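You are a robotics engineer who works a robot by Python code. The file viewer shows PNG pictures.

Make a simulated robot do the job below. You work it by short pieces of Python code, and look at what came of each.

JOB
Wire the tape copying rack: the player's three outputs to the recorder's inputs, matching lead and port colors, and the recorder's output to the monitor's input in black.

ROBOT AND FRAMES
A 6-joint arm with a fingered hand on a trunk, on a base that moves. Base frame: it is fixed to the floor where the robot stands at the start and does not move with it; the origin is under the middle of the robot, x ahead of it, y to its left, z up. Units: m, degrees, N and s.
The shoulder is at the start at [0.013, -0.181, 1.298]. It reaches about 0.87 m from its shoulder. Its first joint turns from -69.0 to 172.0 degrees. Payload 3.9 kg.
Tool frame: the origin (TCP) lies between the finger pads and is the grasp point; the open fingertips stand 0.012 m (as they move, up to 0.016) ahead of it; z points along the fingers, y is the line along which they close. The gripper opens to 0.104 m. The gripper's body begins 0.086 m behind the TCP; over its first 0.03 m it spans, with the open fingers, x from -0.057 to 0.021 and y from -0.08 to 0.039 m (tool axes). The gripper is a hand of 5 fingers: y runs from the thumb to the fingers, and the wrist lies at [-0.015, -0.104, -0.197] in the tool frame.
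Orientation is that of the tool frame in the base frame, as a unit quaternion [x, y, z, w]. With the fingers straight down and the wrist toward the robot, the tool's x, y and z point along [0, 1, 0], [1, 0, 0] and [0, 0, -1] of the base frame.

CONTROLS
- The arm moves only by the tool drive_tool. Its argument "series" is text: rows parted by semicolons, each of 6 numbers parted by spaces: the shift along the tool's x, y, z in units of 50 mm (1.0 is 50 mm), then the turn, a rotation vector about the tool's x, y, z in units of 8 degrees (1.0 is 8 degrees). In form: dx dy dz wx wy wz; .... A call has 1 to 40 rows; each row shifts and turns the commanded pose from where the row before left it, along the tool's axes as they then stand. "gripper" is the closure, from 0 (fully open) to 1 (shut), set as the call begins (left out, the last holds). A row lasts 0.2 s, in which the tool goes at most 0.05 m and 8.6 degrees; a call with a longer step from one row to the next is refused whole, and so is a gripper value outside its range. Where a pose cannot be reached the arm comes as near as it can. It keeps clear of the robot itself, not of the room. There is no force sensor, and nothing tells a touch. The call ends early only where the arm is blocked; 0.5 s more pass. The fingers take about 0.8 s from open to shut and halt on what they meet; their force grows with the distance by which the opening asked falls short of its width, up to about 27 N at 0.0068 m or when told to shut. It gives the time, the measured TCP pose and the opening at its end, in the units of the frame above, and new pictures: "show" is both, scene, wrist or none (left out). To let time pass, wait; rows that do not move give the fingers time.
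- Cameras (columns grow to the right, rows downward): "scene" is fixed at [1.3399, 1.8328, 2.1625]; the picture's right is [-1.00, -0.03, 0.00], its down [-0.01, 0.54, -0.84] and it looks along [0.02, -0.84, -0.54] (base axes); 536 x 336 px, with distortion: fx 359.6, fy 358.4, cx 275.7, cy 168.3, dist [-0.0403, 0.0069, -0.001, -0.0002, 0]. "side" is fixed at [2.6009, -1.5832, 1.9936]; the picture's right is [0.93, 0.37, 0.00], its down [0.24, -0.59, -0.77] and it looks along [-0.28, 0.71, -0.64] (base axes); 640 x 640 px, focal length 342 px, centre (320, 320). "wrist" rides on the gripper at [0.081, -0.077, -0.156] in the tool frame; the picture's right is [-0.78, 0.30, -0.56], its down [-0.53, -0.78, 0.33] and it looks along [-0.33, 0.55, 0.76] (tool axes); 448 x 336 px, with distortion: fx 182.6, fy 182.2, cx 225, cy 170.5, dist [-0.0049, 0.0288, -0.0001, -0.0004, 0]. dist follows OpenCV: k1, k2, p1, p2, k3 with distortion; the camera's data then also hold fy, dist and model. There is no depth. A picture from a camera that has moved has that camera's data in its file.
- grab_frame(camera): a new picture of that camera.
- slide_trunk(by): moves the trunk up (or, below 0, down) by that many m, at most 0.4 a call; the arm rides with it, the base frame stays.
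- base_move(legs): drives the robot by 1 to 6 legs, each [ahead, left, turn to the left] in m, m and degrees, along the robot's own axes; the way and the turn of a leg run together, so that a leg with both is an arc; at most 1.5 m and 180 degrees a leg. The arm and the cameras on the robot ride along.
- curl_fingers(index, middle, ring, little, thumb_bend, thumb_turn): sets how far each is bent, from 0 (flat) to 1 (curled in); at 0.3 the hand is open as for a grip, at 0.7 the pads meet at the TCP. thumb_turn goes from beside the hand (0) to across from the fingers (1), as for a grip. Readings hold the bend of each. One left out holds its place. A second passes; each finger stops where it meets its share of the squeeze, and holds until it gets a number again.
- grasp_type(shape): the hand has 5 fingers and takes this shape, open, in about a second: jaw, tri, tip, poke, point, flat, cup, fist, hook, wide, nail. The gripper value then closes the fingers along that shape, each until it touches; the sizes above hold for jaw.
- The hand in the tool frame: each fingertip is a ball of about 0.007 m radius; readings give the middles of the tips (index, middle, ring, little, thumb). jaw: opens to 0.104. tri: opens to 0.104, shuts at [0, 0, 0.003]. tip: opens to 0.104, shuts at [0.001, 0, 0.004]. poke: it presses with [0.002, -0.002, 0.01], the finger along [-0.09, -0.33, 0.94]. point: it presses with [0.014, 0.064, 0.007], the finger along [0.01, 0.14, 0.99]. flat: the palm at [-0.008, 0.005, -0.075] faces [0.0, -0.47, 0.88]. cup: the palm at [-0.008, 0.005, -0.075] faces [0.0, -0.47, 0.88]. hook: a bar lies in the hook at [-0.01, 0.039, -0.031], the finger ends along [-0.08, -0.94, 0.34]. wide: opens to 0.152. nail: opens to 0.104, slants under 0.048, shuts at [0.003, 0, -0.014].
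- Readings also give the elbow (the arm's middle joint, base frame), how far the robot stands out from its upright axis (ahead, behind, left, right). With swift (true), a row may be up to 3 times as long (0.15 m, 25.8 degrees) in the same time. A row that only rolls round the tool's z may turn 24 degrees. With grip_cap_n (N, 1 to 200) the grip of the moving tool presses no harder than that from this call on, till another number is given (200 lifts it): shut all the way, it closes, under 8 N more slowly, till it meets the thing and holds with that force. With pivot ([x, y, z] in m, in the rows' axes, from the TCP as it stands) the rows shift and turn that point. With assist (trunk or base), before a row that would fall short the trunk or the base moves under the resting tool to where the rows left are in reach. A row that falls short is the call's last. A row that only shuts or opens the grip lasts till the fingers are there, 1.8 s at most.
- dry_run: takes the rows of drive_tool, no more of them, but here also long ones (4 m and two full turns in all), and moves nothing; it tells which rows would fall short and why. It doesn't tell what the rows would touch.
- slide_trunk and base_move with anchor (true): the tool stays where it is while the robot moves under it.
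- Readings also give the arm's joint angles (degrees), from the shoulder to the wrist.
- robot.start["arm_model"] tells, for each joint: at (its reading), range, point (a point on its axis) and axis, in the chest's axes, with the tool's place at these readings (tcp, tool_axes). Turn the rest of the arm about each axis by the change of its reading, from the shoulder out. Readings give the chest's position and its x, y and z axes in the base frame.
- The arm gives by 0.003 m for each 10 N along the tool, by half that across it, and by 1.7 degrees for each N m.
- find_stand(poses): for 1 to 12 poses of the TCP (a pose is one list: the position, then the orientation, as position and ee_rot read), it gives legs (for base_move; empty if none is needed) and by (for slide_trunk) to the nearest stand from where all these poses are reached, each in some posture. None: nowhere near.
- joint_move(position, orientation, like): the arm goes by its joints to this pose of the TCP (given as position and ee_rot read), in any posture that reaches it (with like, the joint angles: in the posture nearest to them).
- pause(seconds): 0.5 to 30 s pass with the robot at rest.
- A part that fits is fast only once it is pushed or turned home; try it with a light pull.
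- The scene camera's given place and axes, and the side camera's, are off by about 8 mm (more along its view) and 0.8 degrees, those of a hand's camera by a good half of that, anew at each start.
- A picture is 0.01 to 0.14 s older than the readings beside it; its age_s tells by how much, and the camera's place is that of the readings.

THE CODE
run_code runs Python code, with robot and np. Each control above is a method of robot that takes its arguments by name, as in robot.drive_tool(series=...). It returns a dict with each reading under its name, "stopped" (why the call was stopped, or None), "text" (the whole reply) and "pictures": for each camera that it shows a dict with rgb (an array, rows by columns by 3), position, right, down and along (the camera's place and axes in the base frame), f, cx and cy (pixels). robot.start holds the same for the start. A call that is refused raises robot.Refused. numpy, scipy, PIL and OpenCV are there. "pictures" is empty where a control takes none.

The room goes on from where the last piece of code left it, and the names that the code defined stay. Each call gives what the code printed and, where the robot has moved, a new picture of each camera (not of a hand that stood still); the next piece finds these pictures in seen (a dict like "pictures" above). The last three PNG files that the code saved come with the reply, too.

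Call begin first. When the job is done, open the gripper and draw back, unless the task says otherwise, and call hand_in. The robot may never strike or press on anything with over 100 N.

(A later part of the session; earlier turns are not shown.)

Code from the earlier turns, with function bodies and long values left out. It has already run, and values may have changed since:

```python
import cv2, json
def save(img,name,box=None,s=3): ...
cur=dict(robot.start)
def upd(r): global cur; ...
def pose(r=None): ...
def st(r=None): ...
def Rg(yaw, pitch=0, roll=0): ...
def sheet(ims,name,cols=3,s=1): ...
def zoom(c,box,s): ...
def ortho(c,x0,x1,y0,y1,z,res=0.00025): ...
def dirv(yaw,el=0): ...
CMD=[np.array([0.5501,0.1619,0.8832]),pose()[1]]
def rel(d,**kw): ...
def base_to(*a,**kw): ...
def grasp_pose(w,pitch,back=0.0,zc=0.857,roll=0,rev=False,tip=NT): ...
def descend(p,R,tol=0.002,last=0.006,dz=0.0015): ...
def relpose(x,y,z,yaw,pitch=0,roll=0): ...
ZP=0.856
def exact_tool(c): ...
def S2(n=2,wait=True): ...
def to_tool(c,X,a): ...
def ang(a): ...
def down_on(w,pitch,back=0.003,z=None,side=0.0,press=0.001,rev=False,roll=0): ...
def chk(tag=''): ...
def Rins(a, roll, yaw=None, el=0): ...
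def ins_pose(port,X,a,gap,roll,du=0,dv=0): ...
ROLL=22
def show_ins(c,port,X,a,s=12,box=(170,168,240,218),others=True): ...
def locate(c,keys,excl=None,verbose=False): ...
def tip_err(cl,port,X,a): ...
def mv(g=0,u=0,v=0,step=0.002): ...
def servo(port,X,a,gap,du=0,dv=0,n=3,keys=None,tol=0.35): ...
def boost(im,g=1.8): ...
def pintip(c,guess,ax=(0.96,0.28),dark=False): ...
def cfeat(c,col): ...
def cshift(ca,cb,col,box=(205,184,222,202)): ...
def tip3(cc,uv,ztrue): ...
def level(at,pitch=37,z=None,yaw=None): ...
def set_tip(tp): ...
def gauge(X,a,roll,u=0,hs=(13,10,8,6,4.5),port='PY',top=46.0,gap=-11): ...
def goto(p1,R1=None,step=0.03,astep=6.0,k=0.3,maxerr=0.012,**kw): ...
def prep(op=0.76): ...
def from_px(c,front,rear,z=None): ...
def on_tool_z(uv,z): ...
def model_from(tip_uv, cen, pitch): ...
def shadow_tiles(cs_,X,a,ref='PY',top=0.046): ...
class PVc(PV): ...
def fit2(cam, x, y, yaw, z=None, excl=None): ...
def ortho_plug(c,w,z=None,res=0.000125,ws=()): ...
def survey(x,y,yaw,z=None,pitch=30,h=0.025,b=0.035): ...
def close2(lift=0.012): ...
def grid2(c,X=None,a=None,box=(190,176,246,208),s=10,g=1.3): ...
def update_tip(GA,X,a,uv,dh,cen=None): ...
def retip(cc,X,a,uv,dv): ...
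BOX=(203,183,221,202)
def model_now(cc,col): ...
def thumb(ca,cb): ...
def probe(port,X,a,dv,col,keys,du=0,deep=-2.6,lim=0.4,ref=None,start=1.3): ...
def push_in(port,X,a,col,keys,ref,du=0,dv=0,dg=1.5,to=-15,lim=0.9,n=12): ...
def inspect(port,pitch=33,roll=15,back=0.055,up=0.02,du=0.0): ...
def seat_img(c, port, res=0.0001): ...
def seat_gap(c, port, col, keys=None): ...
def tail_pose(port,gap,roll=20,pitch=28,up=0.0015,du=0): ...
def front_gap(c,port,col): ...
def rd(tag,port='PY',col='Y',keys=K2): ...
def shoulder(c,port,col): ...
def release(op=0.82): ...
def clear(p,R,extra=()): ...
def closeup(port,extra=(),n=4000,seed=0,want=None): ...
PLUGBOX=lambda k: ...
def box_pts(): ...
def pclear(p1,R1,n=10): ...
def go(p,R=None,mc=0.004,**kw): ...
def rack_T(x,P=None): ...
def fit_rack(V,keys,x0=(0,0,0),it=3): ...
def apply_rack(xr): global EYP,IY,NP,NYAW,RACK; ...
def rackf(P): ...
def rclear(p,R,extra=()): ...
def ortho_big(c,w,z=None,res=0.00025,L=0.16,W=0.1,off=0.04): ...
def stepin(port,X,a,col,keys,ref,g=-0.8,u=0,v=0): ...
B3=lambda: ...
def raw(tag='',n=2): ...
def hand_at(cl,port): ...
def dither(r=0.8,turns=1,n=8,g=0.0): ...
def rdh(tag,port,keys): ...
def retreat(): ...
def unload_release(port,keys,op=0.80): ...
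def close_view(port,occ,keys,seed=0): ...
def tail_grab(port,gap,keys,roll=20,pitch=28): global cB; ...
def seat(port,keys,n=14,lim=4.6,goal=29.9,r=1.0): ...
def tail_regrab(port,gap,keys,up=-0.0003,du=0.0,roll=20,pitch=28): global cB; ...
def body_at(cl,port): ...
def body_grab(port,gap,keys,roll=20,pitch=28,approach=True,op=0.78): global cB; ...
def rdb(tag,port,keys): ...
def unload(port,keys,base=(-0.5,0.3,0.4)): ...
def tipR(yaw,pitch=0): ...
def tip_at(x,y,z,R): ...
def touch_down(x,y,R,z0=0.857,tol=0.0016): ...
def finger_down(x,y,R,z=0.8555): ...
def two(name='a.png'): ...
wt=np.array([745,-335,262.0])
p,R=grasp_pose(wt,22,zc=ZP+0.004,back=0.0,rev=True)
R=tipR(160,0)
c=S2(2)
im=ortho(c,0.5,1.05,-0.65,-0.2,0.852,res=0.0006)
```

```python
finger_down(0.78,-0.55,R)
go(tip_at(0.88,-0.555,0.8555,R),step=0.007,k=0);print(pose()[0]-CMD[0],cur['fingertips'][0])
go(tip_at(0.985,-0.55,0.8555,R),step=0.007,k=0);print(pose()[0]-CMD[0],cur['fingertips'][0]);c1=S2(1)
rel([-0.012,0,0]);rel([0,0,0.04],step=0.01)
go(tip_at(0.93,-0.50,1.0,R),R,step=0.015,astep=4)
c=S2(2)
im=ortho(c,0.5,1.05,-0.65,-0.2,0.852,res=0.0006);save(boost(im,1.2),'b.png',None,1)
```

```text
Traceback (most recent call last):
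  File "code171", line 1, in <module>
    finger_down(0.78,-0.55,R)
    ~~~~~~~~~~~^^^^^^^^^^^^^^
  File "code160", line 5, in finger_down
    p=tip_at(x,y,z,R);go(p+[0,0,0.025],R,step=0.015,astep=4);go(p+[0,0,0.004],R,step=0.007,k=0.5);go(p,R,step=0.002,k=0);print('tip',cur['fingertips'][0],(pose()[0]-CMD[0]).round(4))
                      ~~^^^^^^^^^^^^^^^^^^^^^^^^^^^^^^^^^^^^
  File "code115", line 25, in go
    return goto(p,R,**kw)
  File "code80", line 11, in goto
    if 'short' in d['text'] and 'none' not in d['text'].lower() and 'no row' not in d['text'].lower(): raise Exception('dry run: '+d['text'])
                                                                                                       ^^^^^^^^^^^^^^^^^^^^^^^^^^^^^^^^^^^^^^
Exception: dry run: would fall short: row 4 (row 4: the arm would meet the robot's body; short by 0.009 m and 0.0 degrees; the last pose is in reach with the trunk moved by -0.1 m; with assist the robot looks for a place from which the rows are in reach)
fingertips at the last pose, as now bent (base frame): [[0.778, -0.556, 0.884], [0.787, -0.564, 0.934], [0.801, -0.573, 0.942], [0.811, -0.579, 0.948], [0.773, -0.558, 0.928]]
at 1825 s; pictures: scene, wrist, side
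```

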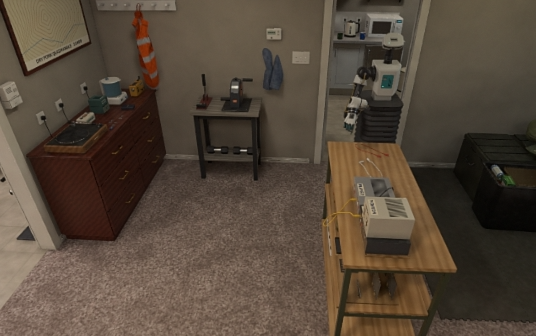

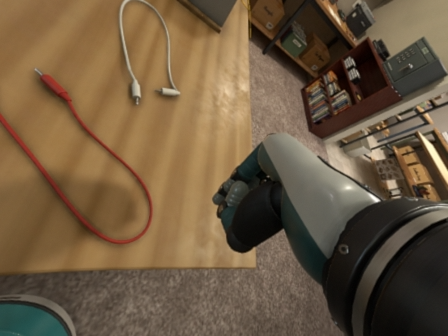

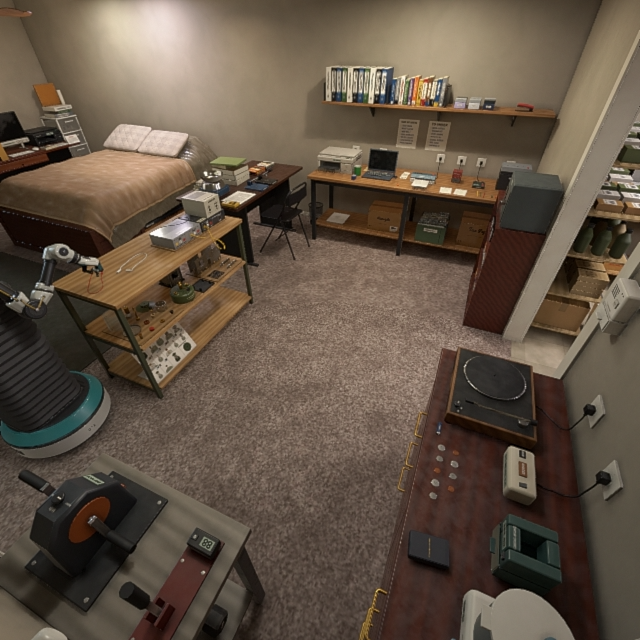

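```python
base_to(0.47,-1.0,90)
finger_down(0.78,-0.55,R)
go(tip_at(0.88,-0.555,0.8555,R),step=0.007,k=0);print(pose()[0]-CMD[0],cur['fingertips'][0])
go(tip_at(0.985,-0.55,0.8555,R),step=0.007,k=0);print(pose()[0]-CMD[0],cur['fingertips'][0]);c1=S2(1)
rel([-0.012,0,0]);rel([0,0,0.04],step=0.01)
go(tip_at(0.93,-0.50,1.0,R),R,step=0.015,astep=4)
c=S2(2)
im=ortho(c,0.5,1.05,-0.65,-0.2,0.852,res=0.0006);save(boost(im,1.2),'b.png',None,1)
```

```text
base [0.4763, -1.0008, 89.9] tcp [0.7852, -0.5496, 0.969]
tip [0.0014, 0.0003, 0.003] [-0.0008  0.0008  0.0005]
[-0.0003  0.0002  0.0008] [0.0018, -0.0009, 0.0027]
[ 0.0005 -0.002   0.0016] [0.0027, 0.0006, 0.0025]
at 1845 s; pictures: scene, wrist, side, b.png
```

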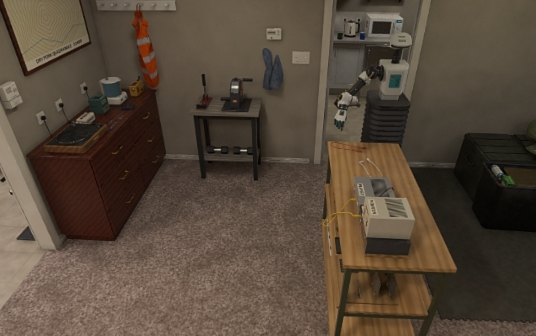

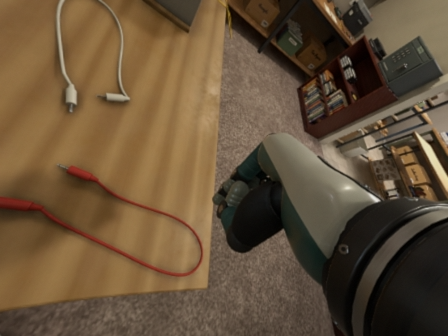

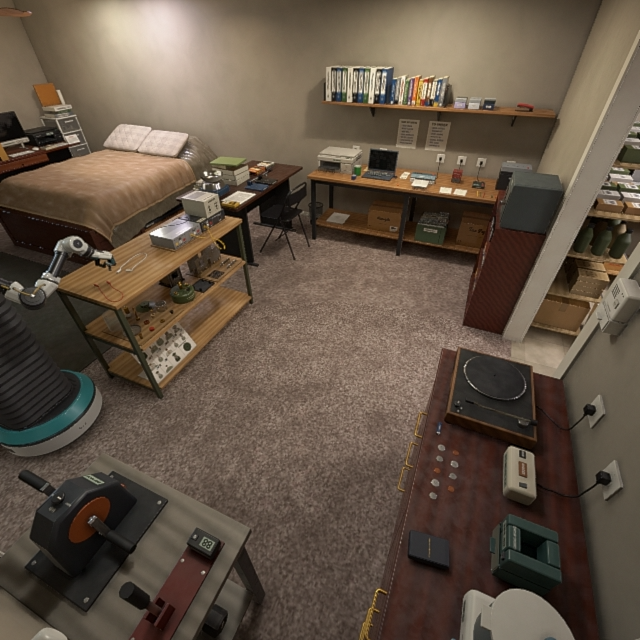

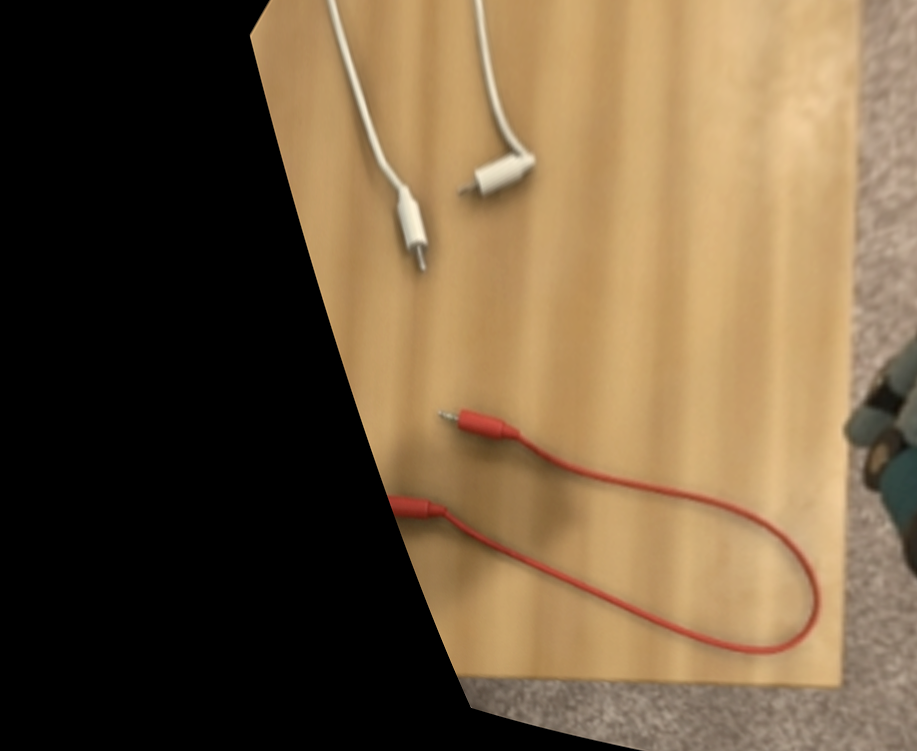

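```python
go(*relpose(0.52,-0.30,1.04,62,12,0),step=0.02)
base_to(1.32,-0.98,90)
base_to(1.48,-0.6,180)
base_to(1.375,-0.45,180)
R=tipR(245,10)
go(tip_at(0.78,-0.12,0.99,R),R,step=0.015,astep=4)
c=S2(2)
im=ortho(c,0.6,1.05,-0.45,0.05,0.852,res=0.0006);save(boost(im,1.2),'b.png',None,1)
```

```text
base [1.3173, -0.988, 89.6] tcp [1.6273, -0.4633, 1.0395]
base [1.4789, -0.5941, 179.5] tcp [0.959, -0.2822, 1.0403]
base [1.3742, -0.4499, 179.7] tcp [0.8529, -0.1407, 1.0404]
at 1866 s; pictures: scene, wrist, side, b.png
```

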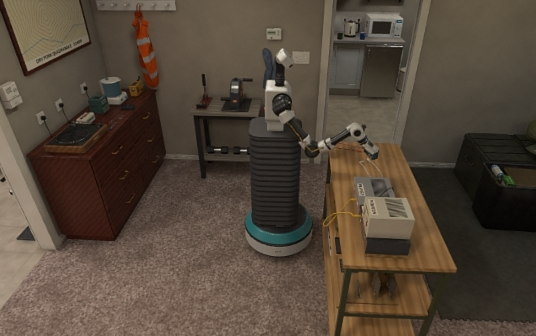

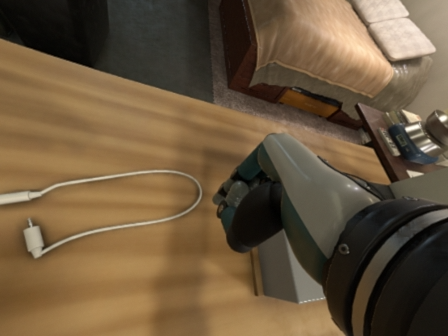

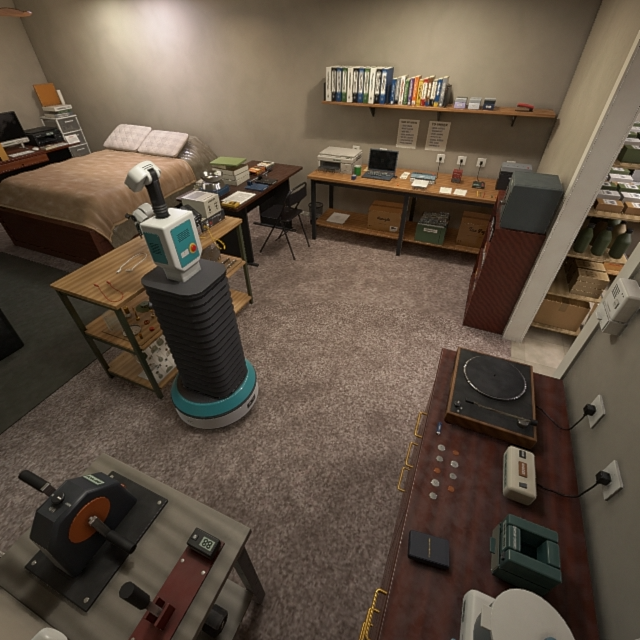

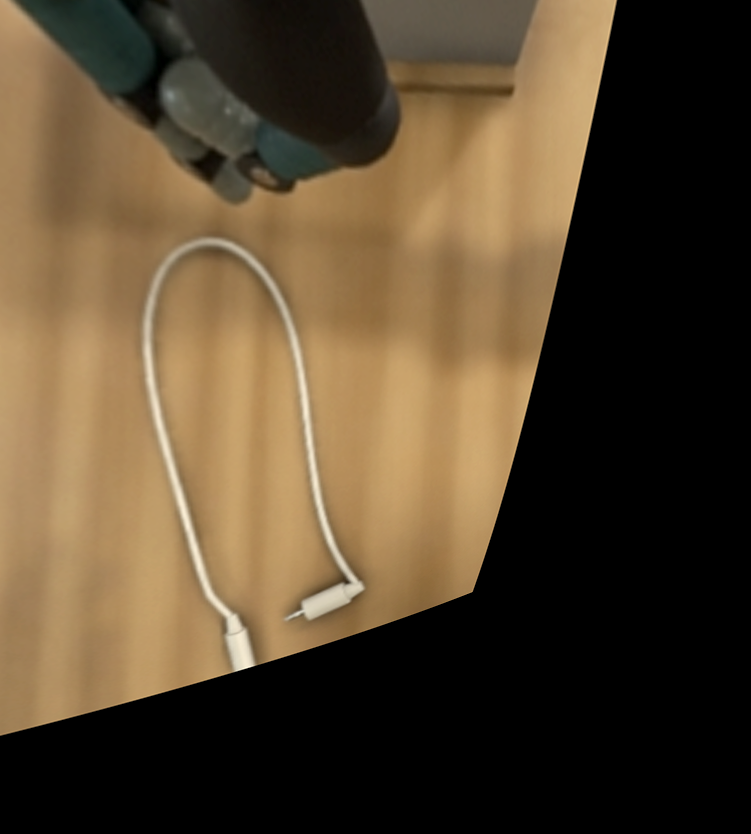

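```python
R=tipR(235,5)
print([round(rclear(tip_at(x,y,0.8555,R),R),3) for x,y in ((0.73,-0.125),(0.76,-0.105),(0.87,-0.10),(0.975,-0.07))])
finger_down(0.732,-0.125,R)
go(tip_at(0.76,-0.105,0.8555,R),step=0.007,k=0)
go(tip_at(0.87,-0.10,0.8555,R),step=0.007,k=0);print(pose()[0]-CMD[0],cur['fingertips'][0])
rel([-0.01,-0.006,0]);rel([0,0,0.03],step=0.01)
base_to(1.47,-0.45,180)
go(tip_at(0.92,-0.12,0.97,R),R,step=0.015,astep=4)
c=S2(2)
im=ortho(c,0.6,1.05,-0.45,0.05,0.852,res=0.0006);save(boost(im,1.2),'b.png',None,1)
```

```text
[np.float64(0.055), np.float64(0.034), np.float64(0.024), np.float64(0.053)]
tip [0.0025, 0.001, 0.0021] [-0.0004  0.0006 -0.0004]
[ 0.0007 -0.0012  0.0011] [0.0025, 0.001, 0.0021]
base [1.4741, -0.4497, 179.4] tcp [0.9647, -0.1071, 0.8912]
at 1882 s; pictures: scene, wrist, side, b.png
```

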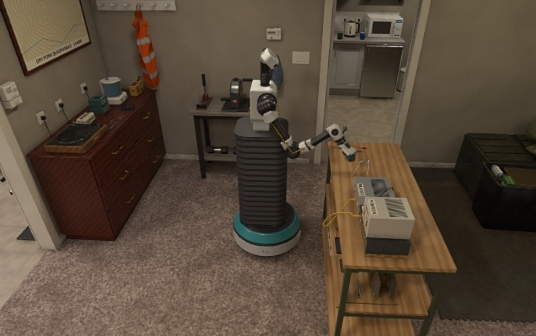

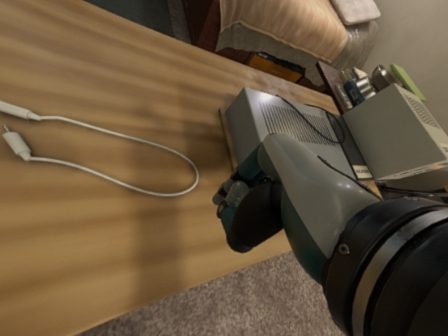

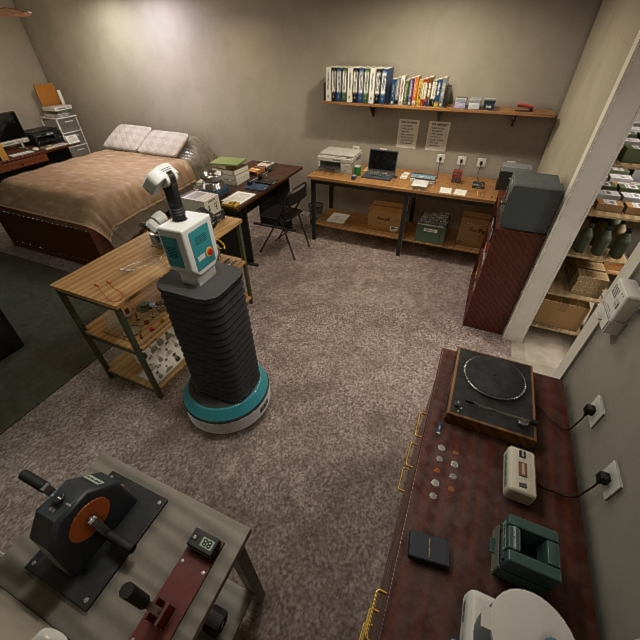

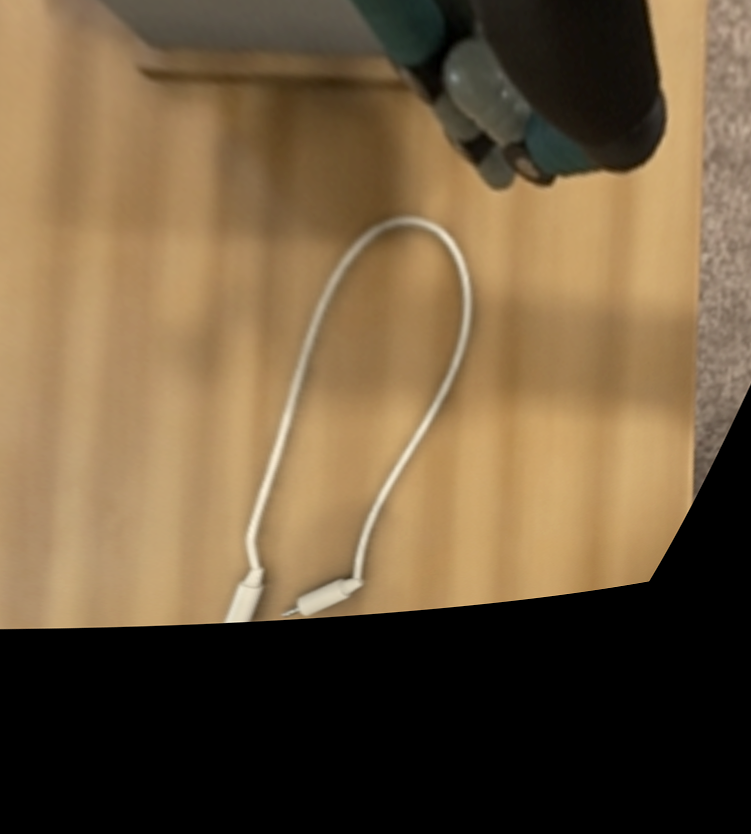

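```python
R=tipR(225,5)
print([round(rclear(tip_at(x,y,0.8555,R),R),3) for x,y in ((0.85,-0.11),(0.89,-0.095),(0.95,-0.07),(1.005,-0.03))])
finger_down(0.85,-0.11,R)
go(tip_at(0.89,-0.092,0.8555,R),step=0.007,k=0)
go(tip_at(0.95,-0.068,0.8555,R),step=0.007,k=0)
go(tip_at(1.005,-0.03,0.8555,R),step=0.007,k=0);print(pose()[0]-CMD[0],cur['fingertips'][0])
rel([-0.01,-0.007,0]);rel([0,0,0.03],step=0.01)
go(tip_at(0.97,-0.10,0.97,R),tipR(240,15),step=0.015,astep=4)
c=S2(2)
im=ortho(c,0.6,1.05,-0.45,0.05,0.852,res=0.0006);save(boost(im,1.2),'b.png',None,1)
```

```text
[np.float64(0.037), np.float64(0.02), np.float64(0.038), np.float64(0.055)]
tip [0.0025, 0.001, 0.0021] [ 0.0008  0.0017 -0.0003]
[-0.0003 -0.0002  0.    ] [0.0025, 0.001, 0.0021]
at 1900 s; pictures: scene, wrist, side, b.png
```

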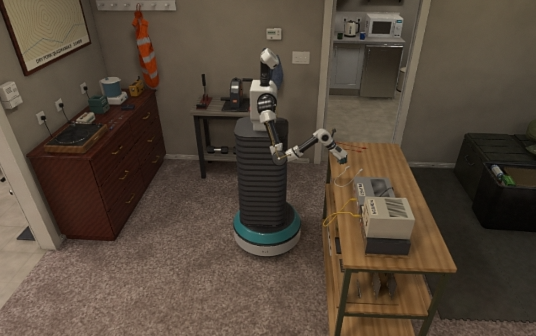

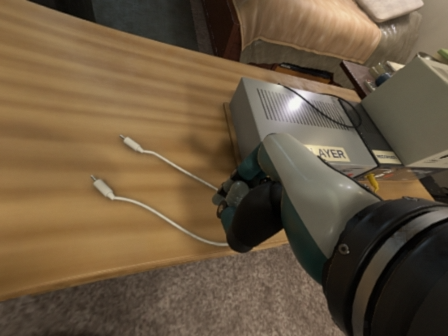

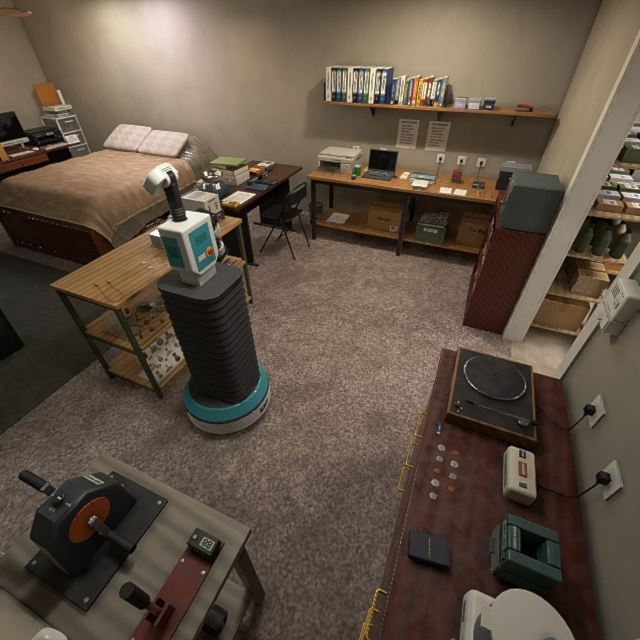

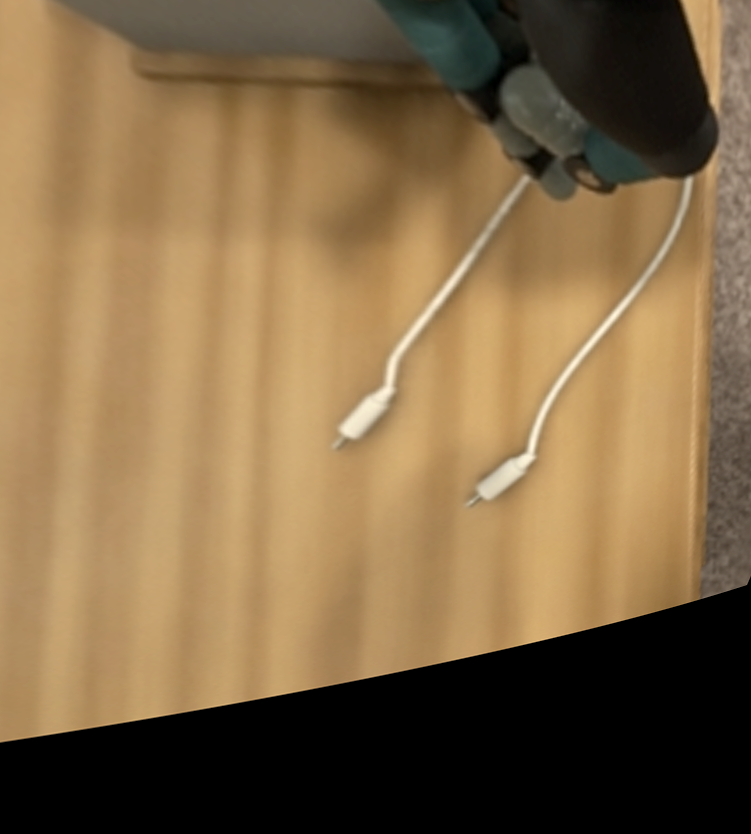

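```python
def cfeat(c,col):
    f=cv2.GaussianBlur(c['rgb'].astype(np.float32),(0,0),0.5)+6;s=f.sum(2)
    if col=='Y': return np.clip((f[:,:,0]+f[:,:,1]-2*f[:,:,2])/s,0.42,0.7)
    if col=='R': return np.clip((f[:,:,0]-f[:,:,1])/s,0.2,0.4)
    if col=='W': return np.clip(f[:,:,2]/s,0.235,0.285)
    if col=='K': return np.clip(f[:,:,2]/s,0.235,0.30)
upd(robot.grasp_type(shape='nail'));prep(0.76)
base_to(1.375,-0.56,180)
c,w1,w2=survey(0.818,-0.20,227)
sheet([ortho_plug(c,w1,ws=(w2,))],'a.png',1,1.5)
```

```text
base [1.3715, -0.5623, -179.9] tcp [0.8753, -0.2176, 0.9745]
chroma [ 821.0851 -198.0642  226.681 ] shade [ 821.2471 -197.935   228.0756]
at 1911 s; pictures: scene, wrist, side, a.png
```

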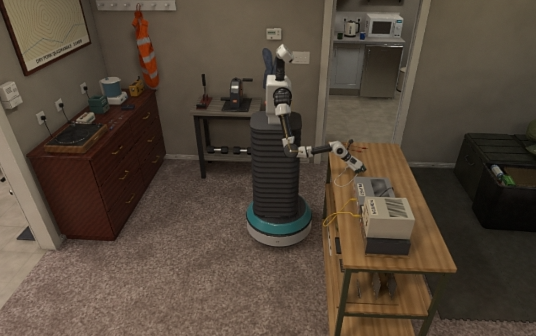

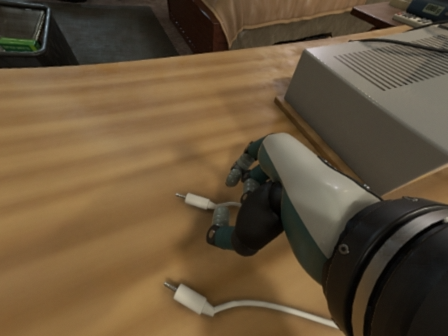

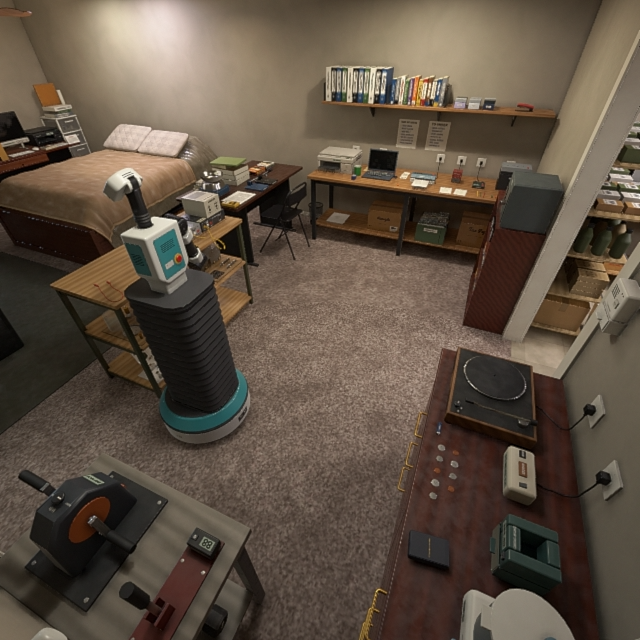

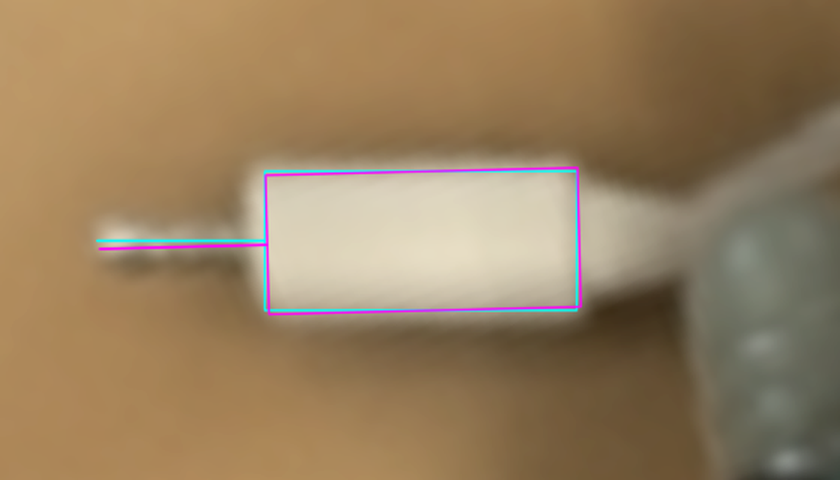

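```python
w=(w1+w2)/2
c0,dz=down_on(w,30,back=0.005)
cs=close2(0.012)
sheet([grid2(x,box=(180,165,260,225),s=6) for x in cs],'a.png',3)
X0,a0=to_tool(cs[0],np.r_[w[:2]/1e3,ZP],dirv(w[2]));print(X0*1e3,ang(a0))
sheet([grid2(cs[0],X0,a0),grid2(cs[2],X0,a0)],'b.png',2,1.3)
```

```text
down, err -0.0002
pitch 30 tip z above axis 0.0016
width 0.0054 0.0051 [0.0034, 0.0091, -0.0136] [0.0032, -0.0133, -0.0142]
[  6.4754  -0.634  -10.5123] (np.float64(30.01), np.float64(-0.13))
at 1921 s; pictures: scene, wrist, side, a.png, b.png
```

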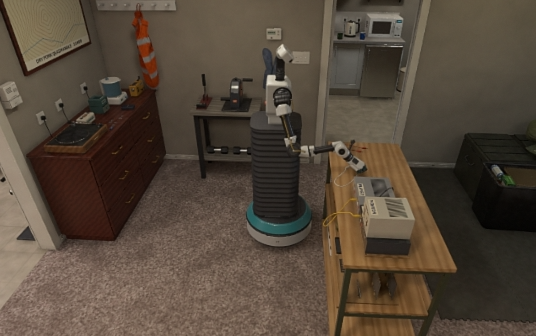

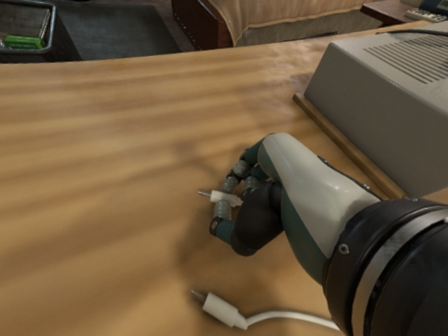

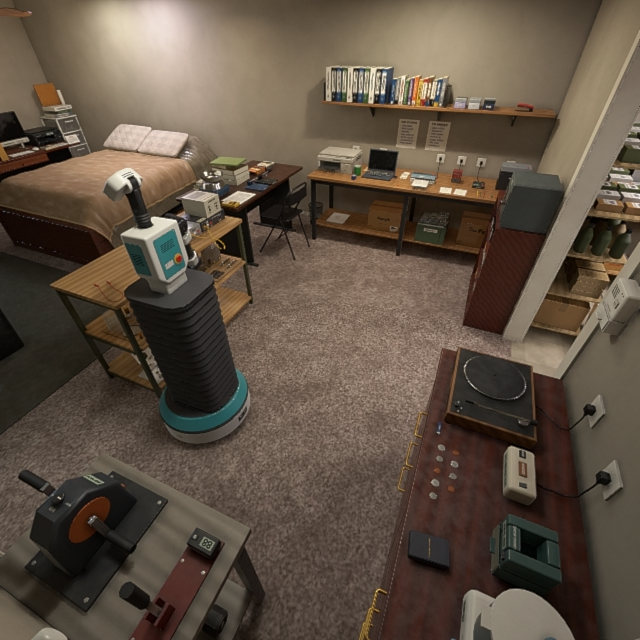

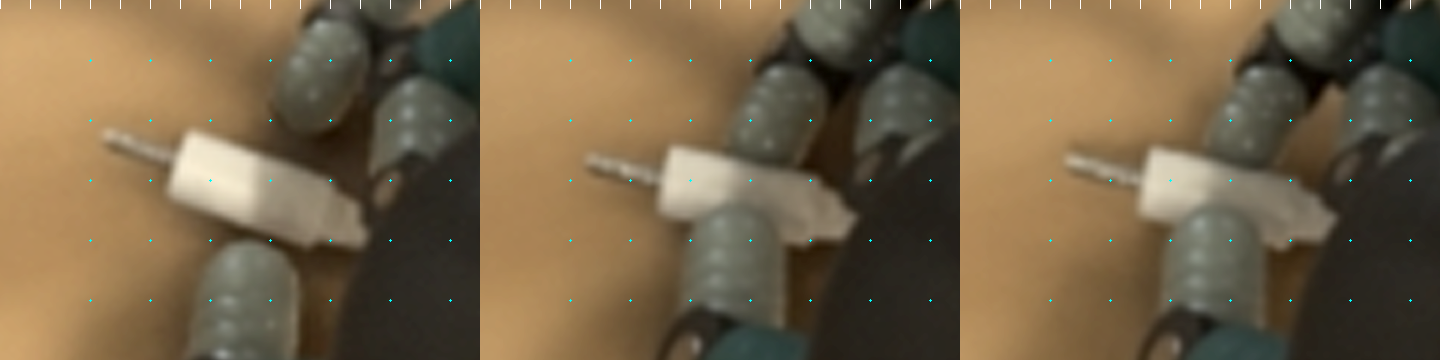

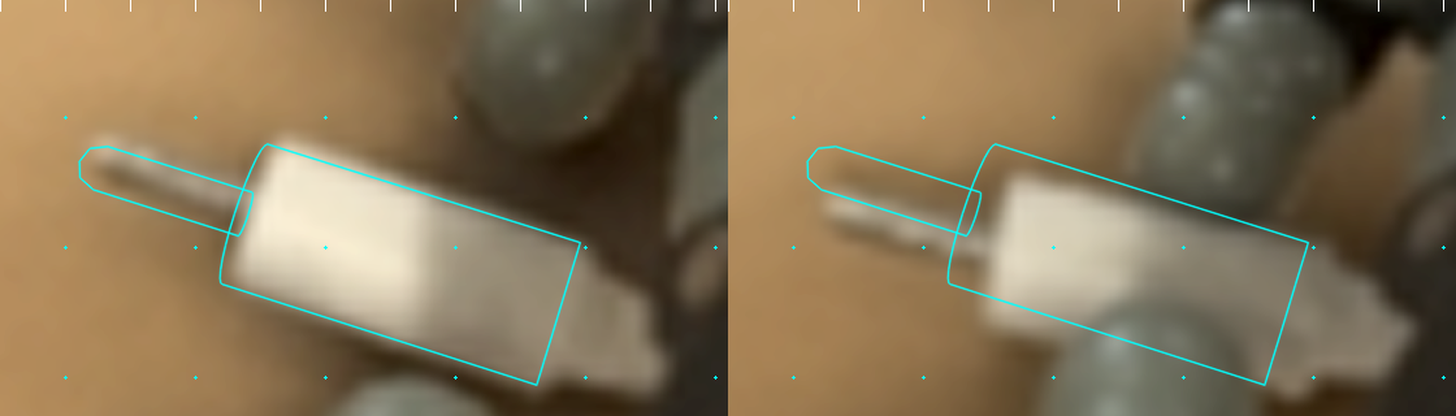

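```python
T=[cs[2]]
uvT=(197.3,191.3)
XT,aT=model_from(uvT,np.array([0.0045,-0.0008,-0.0115]),30);print(XT*1e3,ang(aT))
go(CMD[0]+[0.03,0.02,0.07],step=0.008);chk('up')
base_to(1.44,-0.46,180);chk('base');st()
R=Rins(aT,ROLL)
go(np.array([0.93,-0.05,0.985]),Rg(205,30,12),step=0.008,astep=2.5);chk('turn')
go(np.array([0.925,-0.005,0.985]),R,step=0.008,astep=2.5);chk('turn')
base_to(1.47,-0.28,180);chk('base')
GA=gauge(XT,aT,ROLL,hs=(12,10,8,7,6,5),gap=-10)
sheet(shadow_tiles(GA,XT,aT),'a.png',6,1.5)
sheet([grid2(x,XT,aT) for x in (T[0],T[-1],GA[0],GA[-1])],'b.png',2)
```

```text
len 26.898051602187007 (np.float64(30.0), np.float64(-5.48))
[  4.4121  -0.7903 -11.5507] (np.float64(30.0), np.float64(-5.48))
up 1924.2 0.005
base [1.4424, -0.4589, -179.9] tcp [0.9194, -0.0757, 0.9267]
base 1927.5 0.005
t 1927.5 p [ 0.9178 -0.0769  0.9259] x [-0.588 -0.635  0.501] z [-0.338 -0.369 -0.866] w 0.005 q [6.4, 33.0, 0.0, 106.3, 20.1, -65.0, 63.3]
turn 1930.8 0.005
turn 1934.4 0.005
base [1.4692, -0.2785, -179.9] tcp [0.9509, 0.1745, 0.9852]
base 1938.2 0.0052
at 1949 s; pictures: scene, wrist, side, a.png, b.png
```

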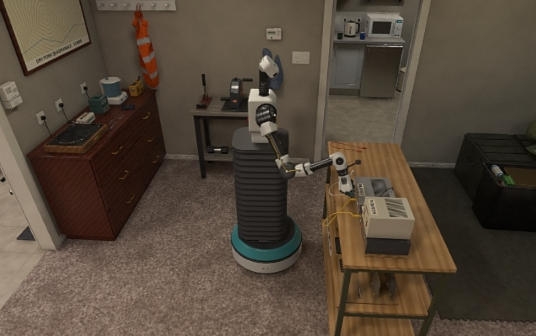

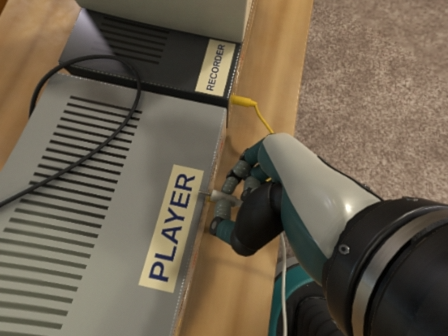

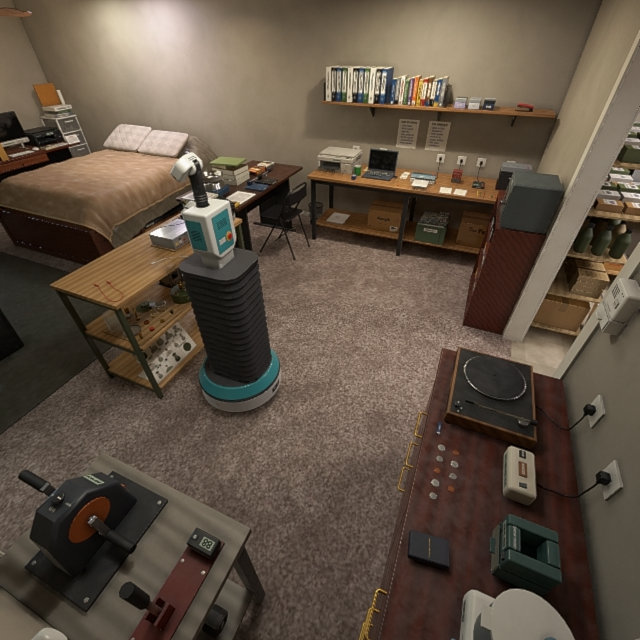

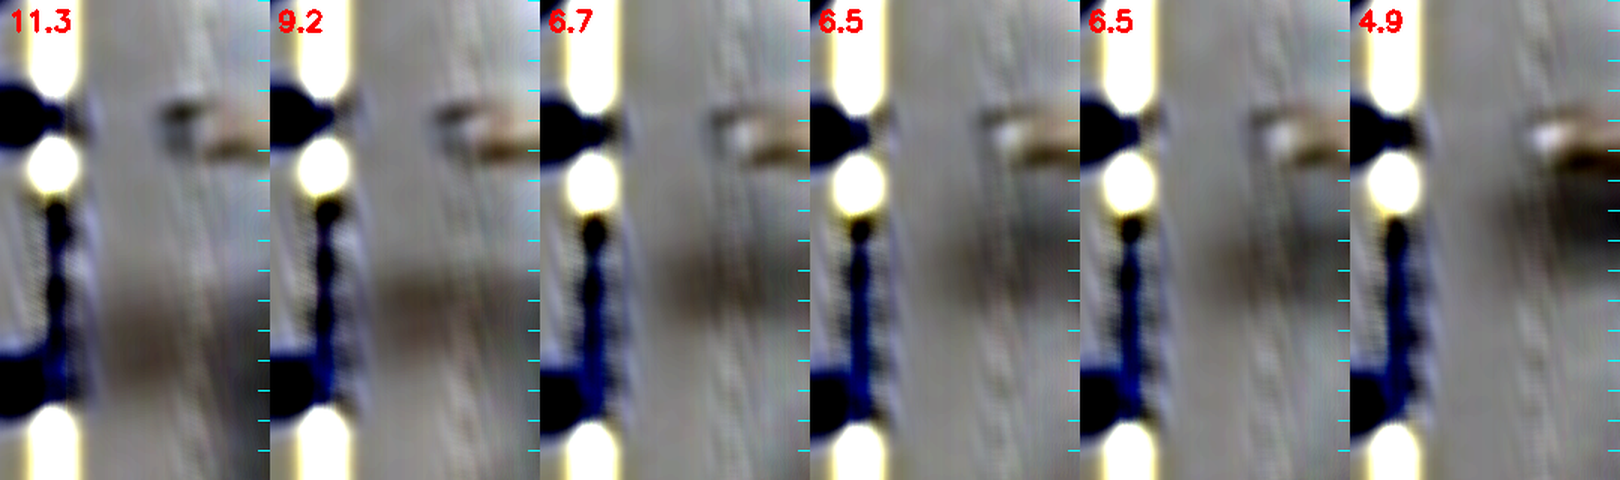

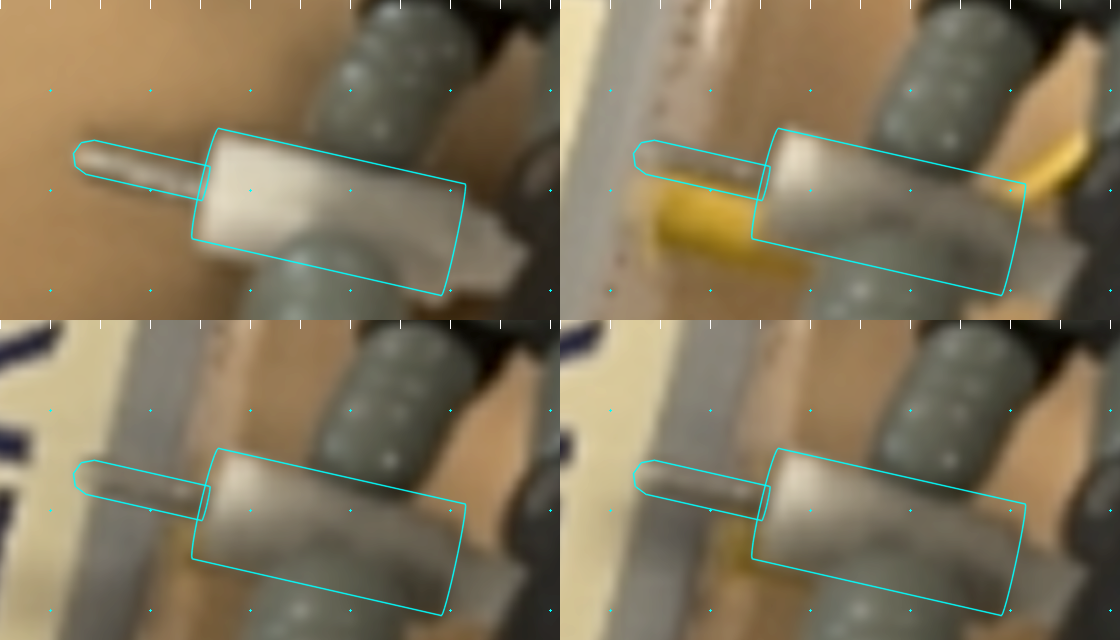

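```python
X,a=update_tip(GA,XT,aT,(197.9,190.4),1.8,cen=XT-aT*0.0006)
rel([0.0,0,0.012]);mv(35,0,0,step=0.008)
base_to(1.475,-0.245,180)
p,R=ins_pose('PW',X,a,0.016,ROLL)
go(p+[0.004,0,0.05],R,step=0.008,astep=2.5)
c1=chk('above')
go(p+[0,0,0.012],R,step=0.006);c2=chk('near')
KP=['IW','IR','PR','RW','RR']
save(boost(show_ins(c2,'PW',X,a,s=9,box=(160,160,270,250)),1.4),'a.png',None,1)
```

```text
tip [28.1412 -3.1451 -0.1624] len 27.023883550332307 (np.float64(25.73), np.float64(-5.12))
base [1.4746, -0.2422, -179.7] tcp [0.9748, 0.2063, 0.9475]
above 1955.1 0.0052
near 1957.6 0.0052
at 1958 s; pictures: scene, wrist, side, a.png
```

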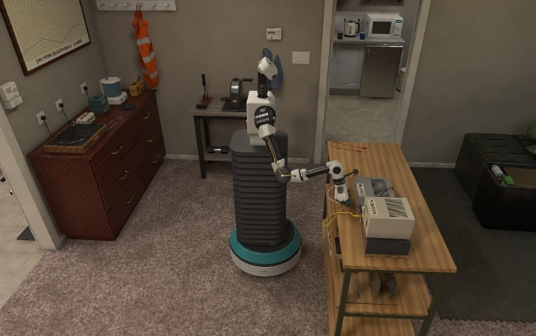

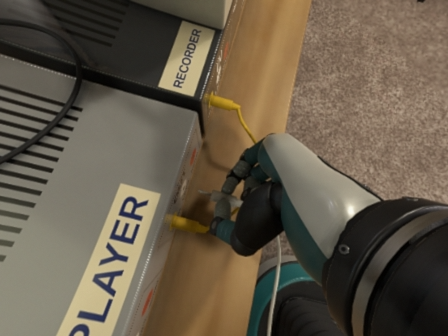

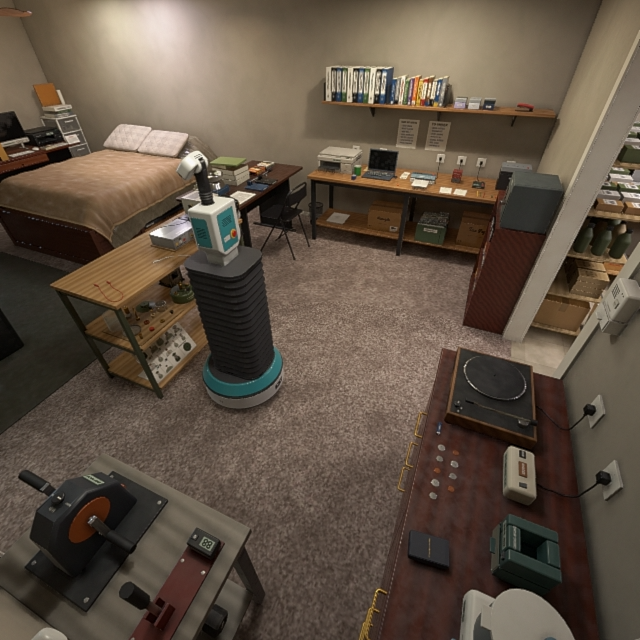

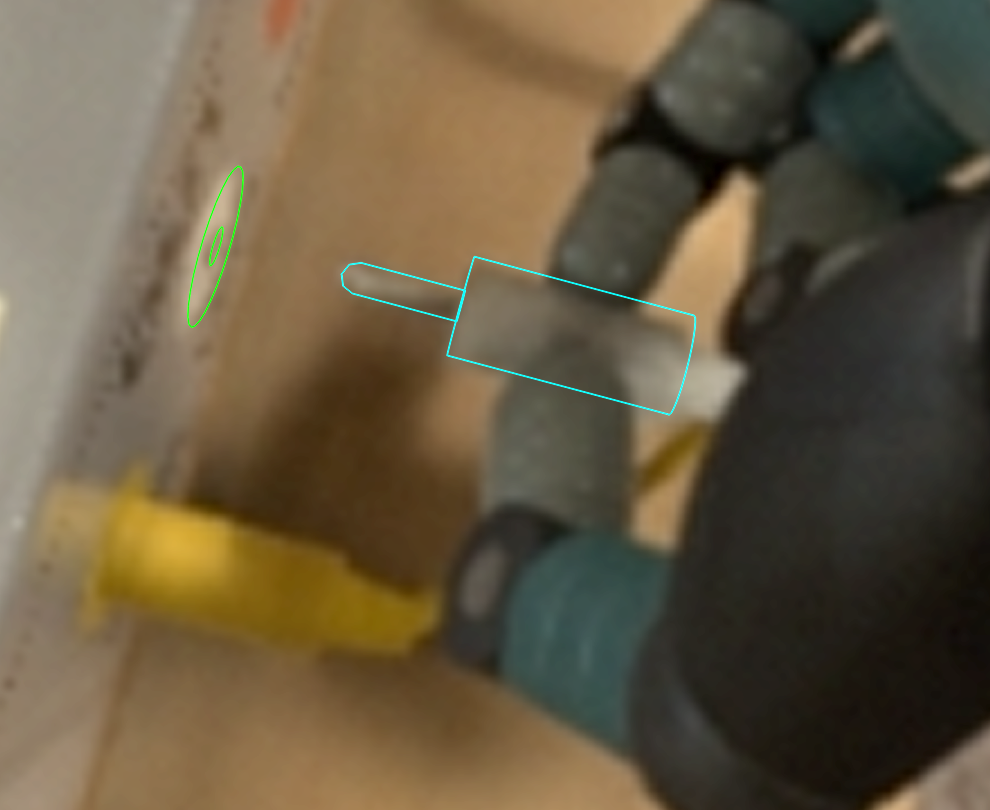

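```python
go(p,R,step=0.004)
cl=servo('PW',X,a,5,keys=KP);ref=cl
locate(S2(2),KP+['PW'],verbose=True)
ok,out=probe('PW',X,a,0,'W',KP,ref=ref)
print(ok)
sheet([boost(show_ins(x,'PW',X,a,s=7,box=(180,172,236,212)),1.5) for x in [ref]+out[-5:]],'a.png',3)
```

```text
tip gap,u,v [17.89  0.37  1.18]
tip gap,u,v [ 4.36  1.39 -1.66]
tip gap,u,v [ 4.84 -0.28  1.16]
tip gap,u,v [ 4.96 -0.55 -0.66]
corr [ 0.39  0.03  0.74  1.73 -0.38 -0.82] {'IR': [-0.03, -0.03], 'PR': [-0.24, 1.54], 'RW': [0.08, -0.17], 'PW': [0.19, -0.02]}
  pre  [ 1.91 -0.05 -1.01] plug [-0.06  0.03] thumb [0.1 0. ]
  pre  [1.02 0.19 0.37] plug [0.1  0.03] thumb [0.15 0.15]
  hand [ 0.15 -0.24  0.43] plug [-0.5   0.27] thumb [-0.3   0.05]
  hand [-0.81 -0.29 -0.66] plug [-0.45  0.29] thumb [-0.35  0.05]
  hand [-1.54 -0.29  1.45] plug [-0.26  0.18] thumb [-0.3   0.05]
  hand [-2.51 -0.12 -1.3 ] plug [ 0.02 -0.25] thumb [-0.35  0.05]
  hand [-3.19  0.69 -0.36] plug [ 0.34 -0.27] thumb [-0.2  0.2]
True
at 1975 s; pictures: scene, wrist, side, a.png
```

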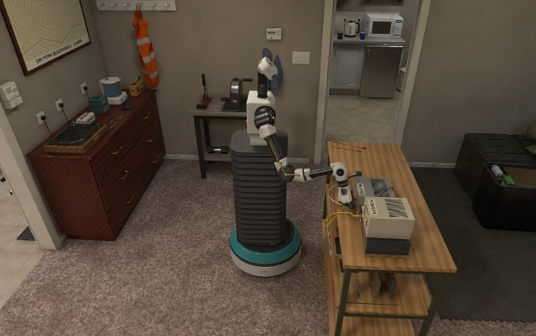

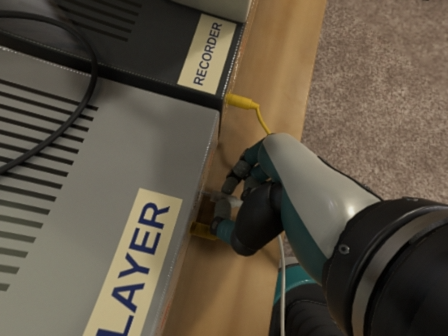

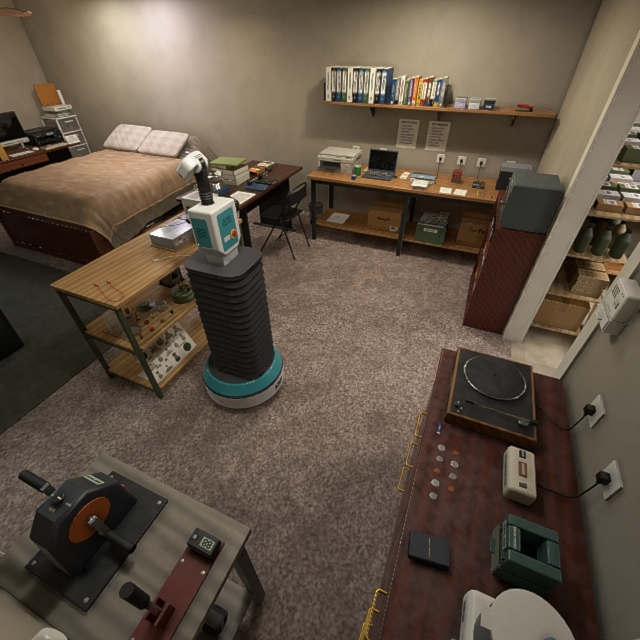

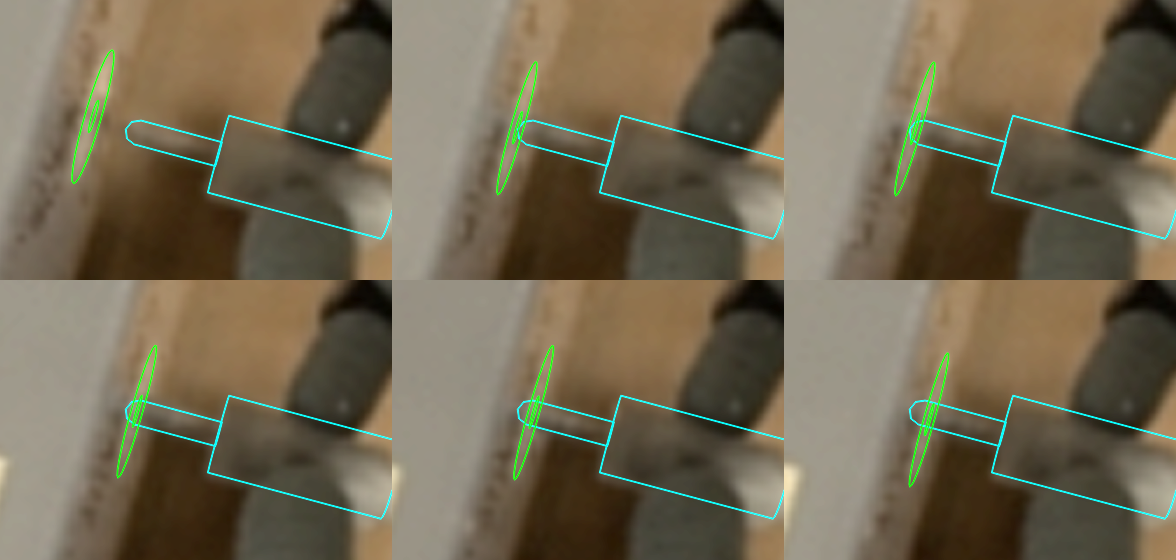

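```python
def fimg(c,col,box=(186,174,246,212),s=8):
    f=cv2.GaussianBlur(c['rgb'].astype(np.float32),(0,0),0.5)+4;sm=f.sum(2)
    v={'W':(f[:,:,2]/sm-0.17)/0.16,'K':(f[:,:,2]/sm-0.17)/0.18,'R':((f[:,:,0]-f[:,:,1])/sm)/0.45}[col]
    im=(np.clip(zoom(dict(rgb=v.astype(np.float32)),box,s),0,1)*255).astype(np.uint8);im=np.dstack([im]*3).copy()
    for u in range(190,box[2],10):
        for w_ in range(180,box[3],10): cv2.circle(im,(int((u-box[0])*s),int((w_-box[1])*s)),1,(255,0,0),-1)
    return im
def both(cs,col,name='a.png',box=(186,174,246,212),s=6,g=2.4):
    sheet([boost(zoom(x,box,s),g) for x in cs]+[fimg(x,col,box,s) for x in cs],name,len(cs))
def stepraw(port,col,ref,g=-0.8,u=0,v=0):
    mv(g,u,v);c=S2(3);e=tip_err(c,port,X,a)
    print('  hand',e.round(1),'cmd-hand',((CMD[0]-exact_tool(c)[0])@B3()*1e3).round(1),'plug',cshift(ref,c,col,BOX).round(2),'thumb',thumb(ref,c).round(2),cur['gripper_width']);return c
o2=[stepraw('PW','W',ref,-0.8,-0.2,0),stepraw('PW','W',ref)]
both([out[2],out[-1]]+o2,'W')
```

```text
hand [-4.9 -0.4  0.2] cmd-hand [-0.3 -0.5  0.2] plug [ 0.5  -0.11] thumb [-0.15  0.25] 0.0049
  hand [-5.5  0.4 -0.1] cmd-hand [-0.5 -1.4  0.5] plug [0.93 0.01] thumb [0.05 0.3 ] 0.0049
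at 1976 s; pictures: scene, wrist, side, a.png
```

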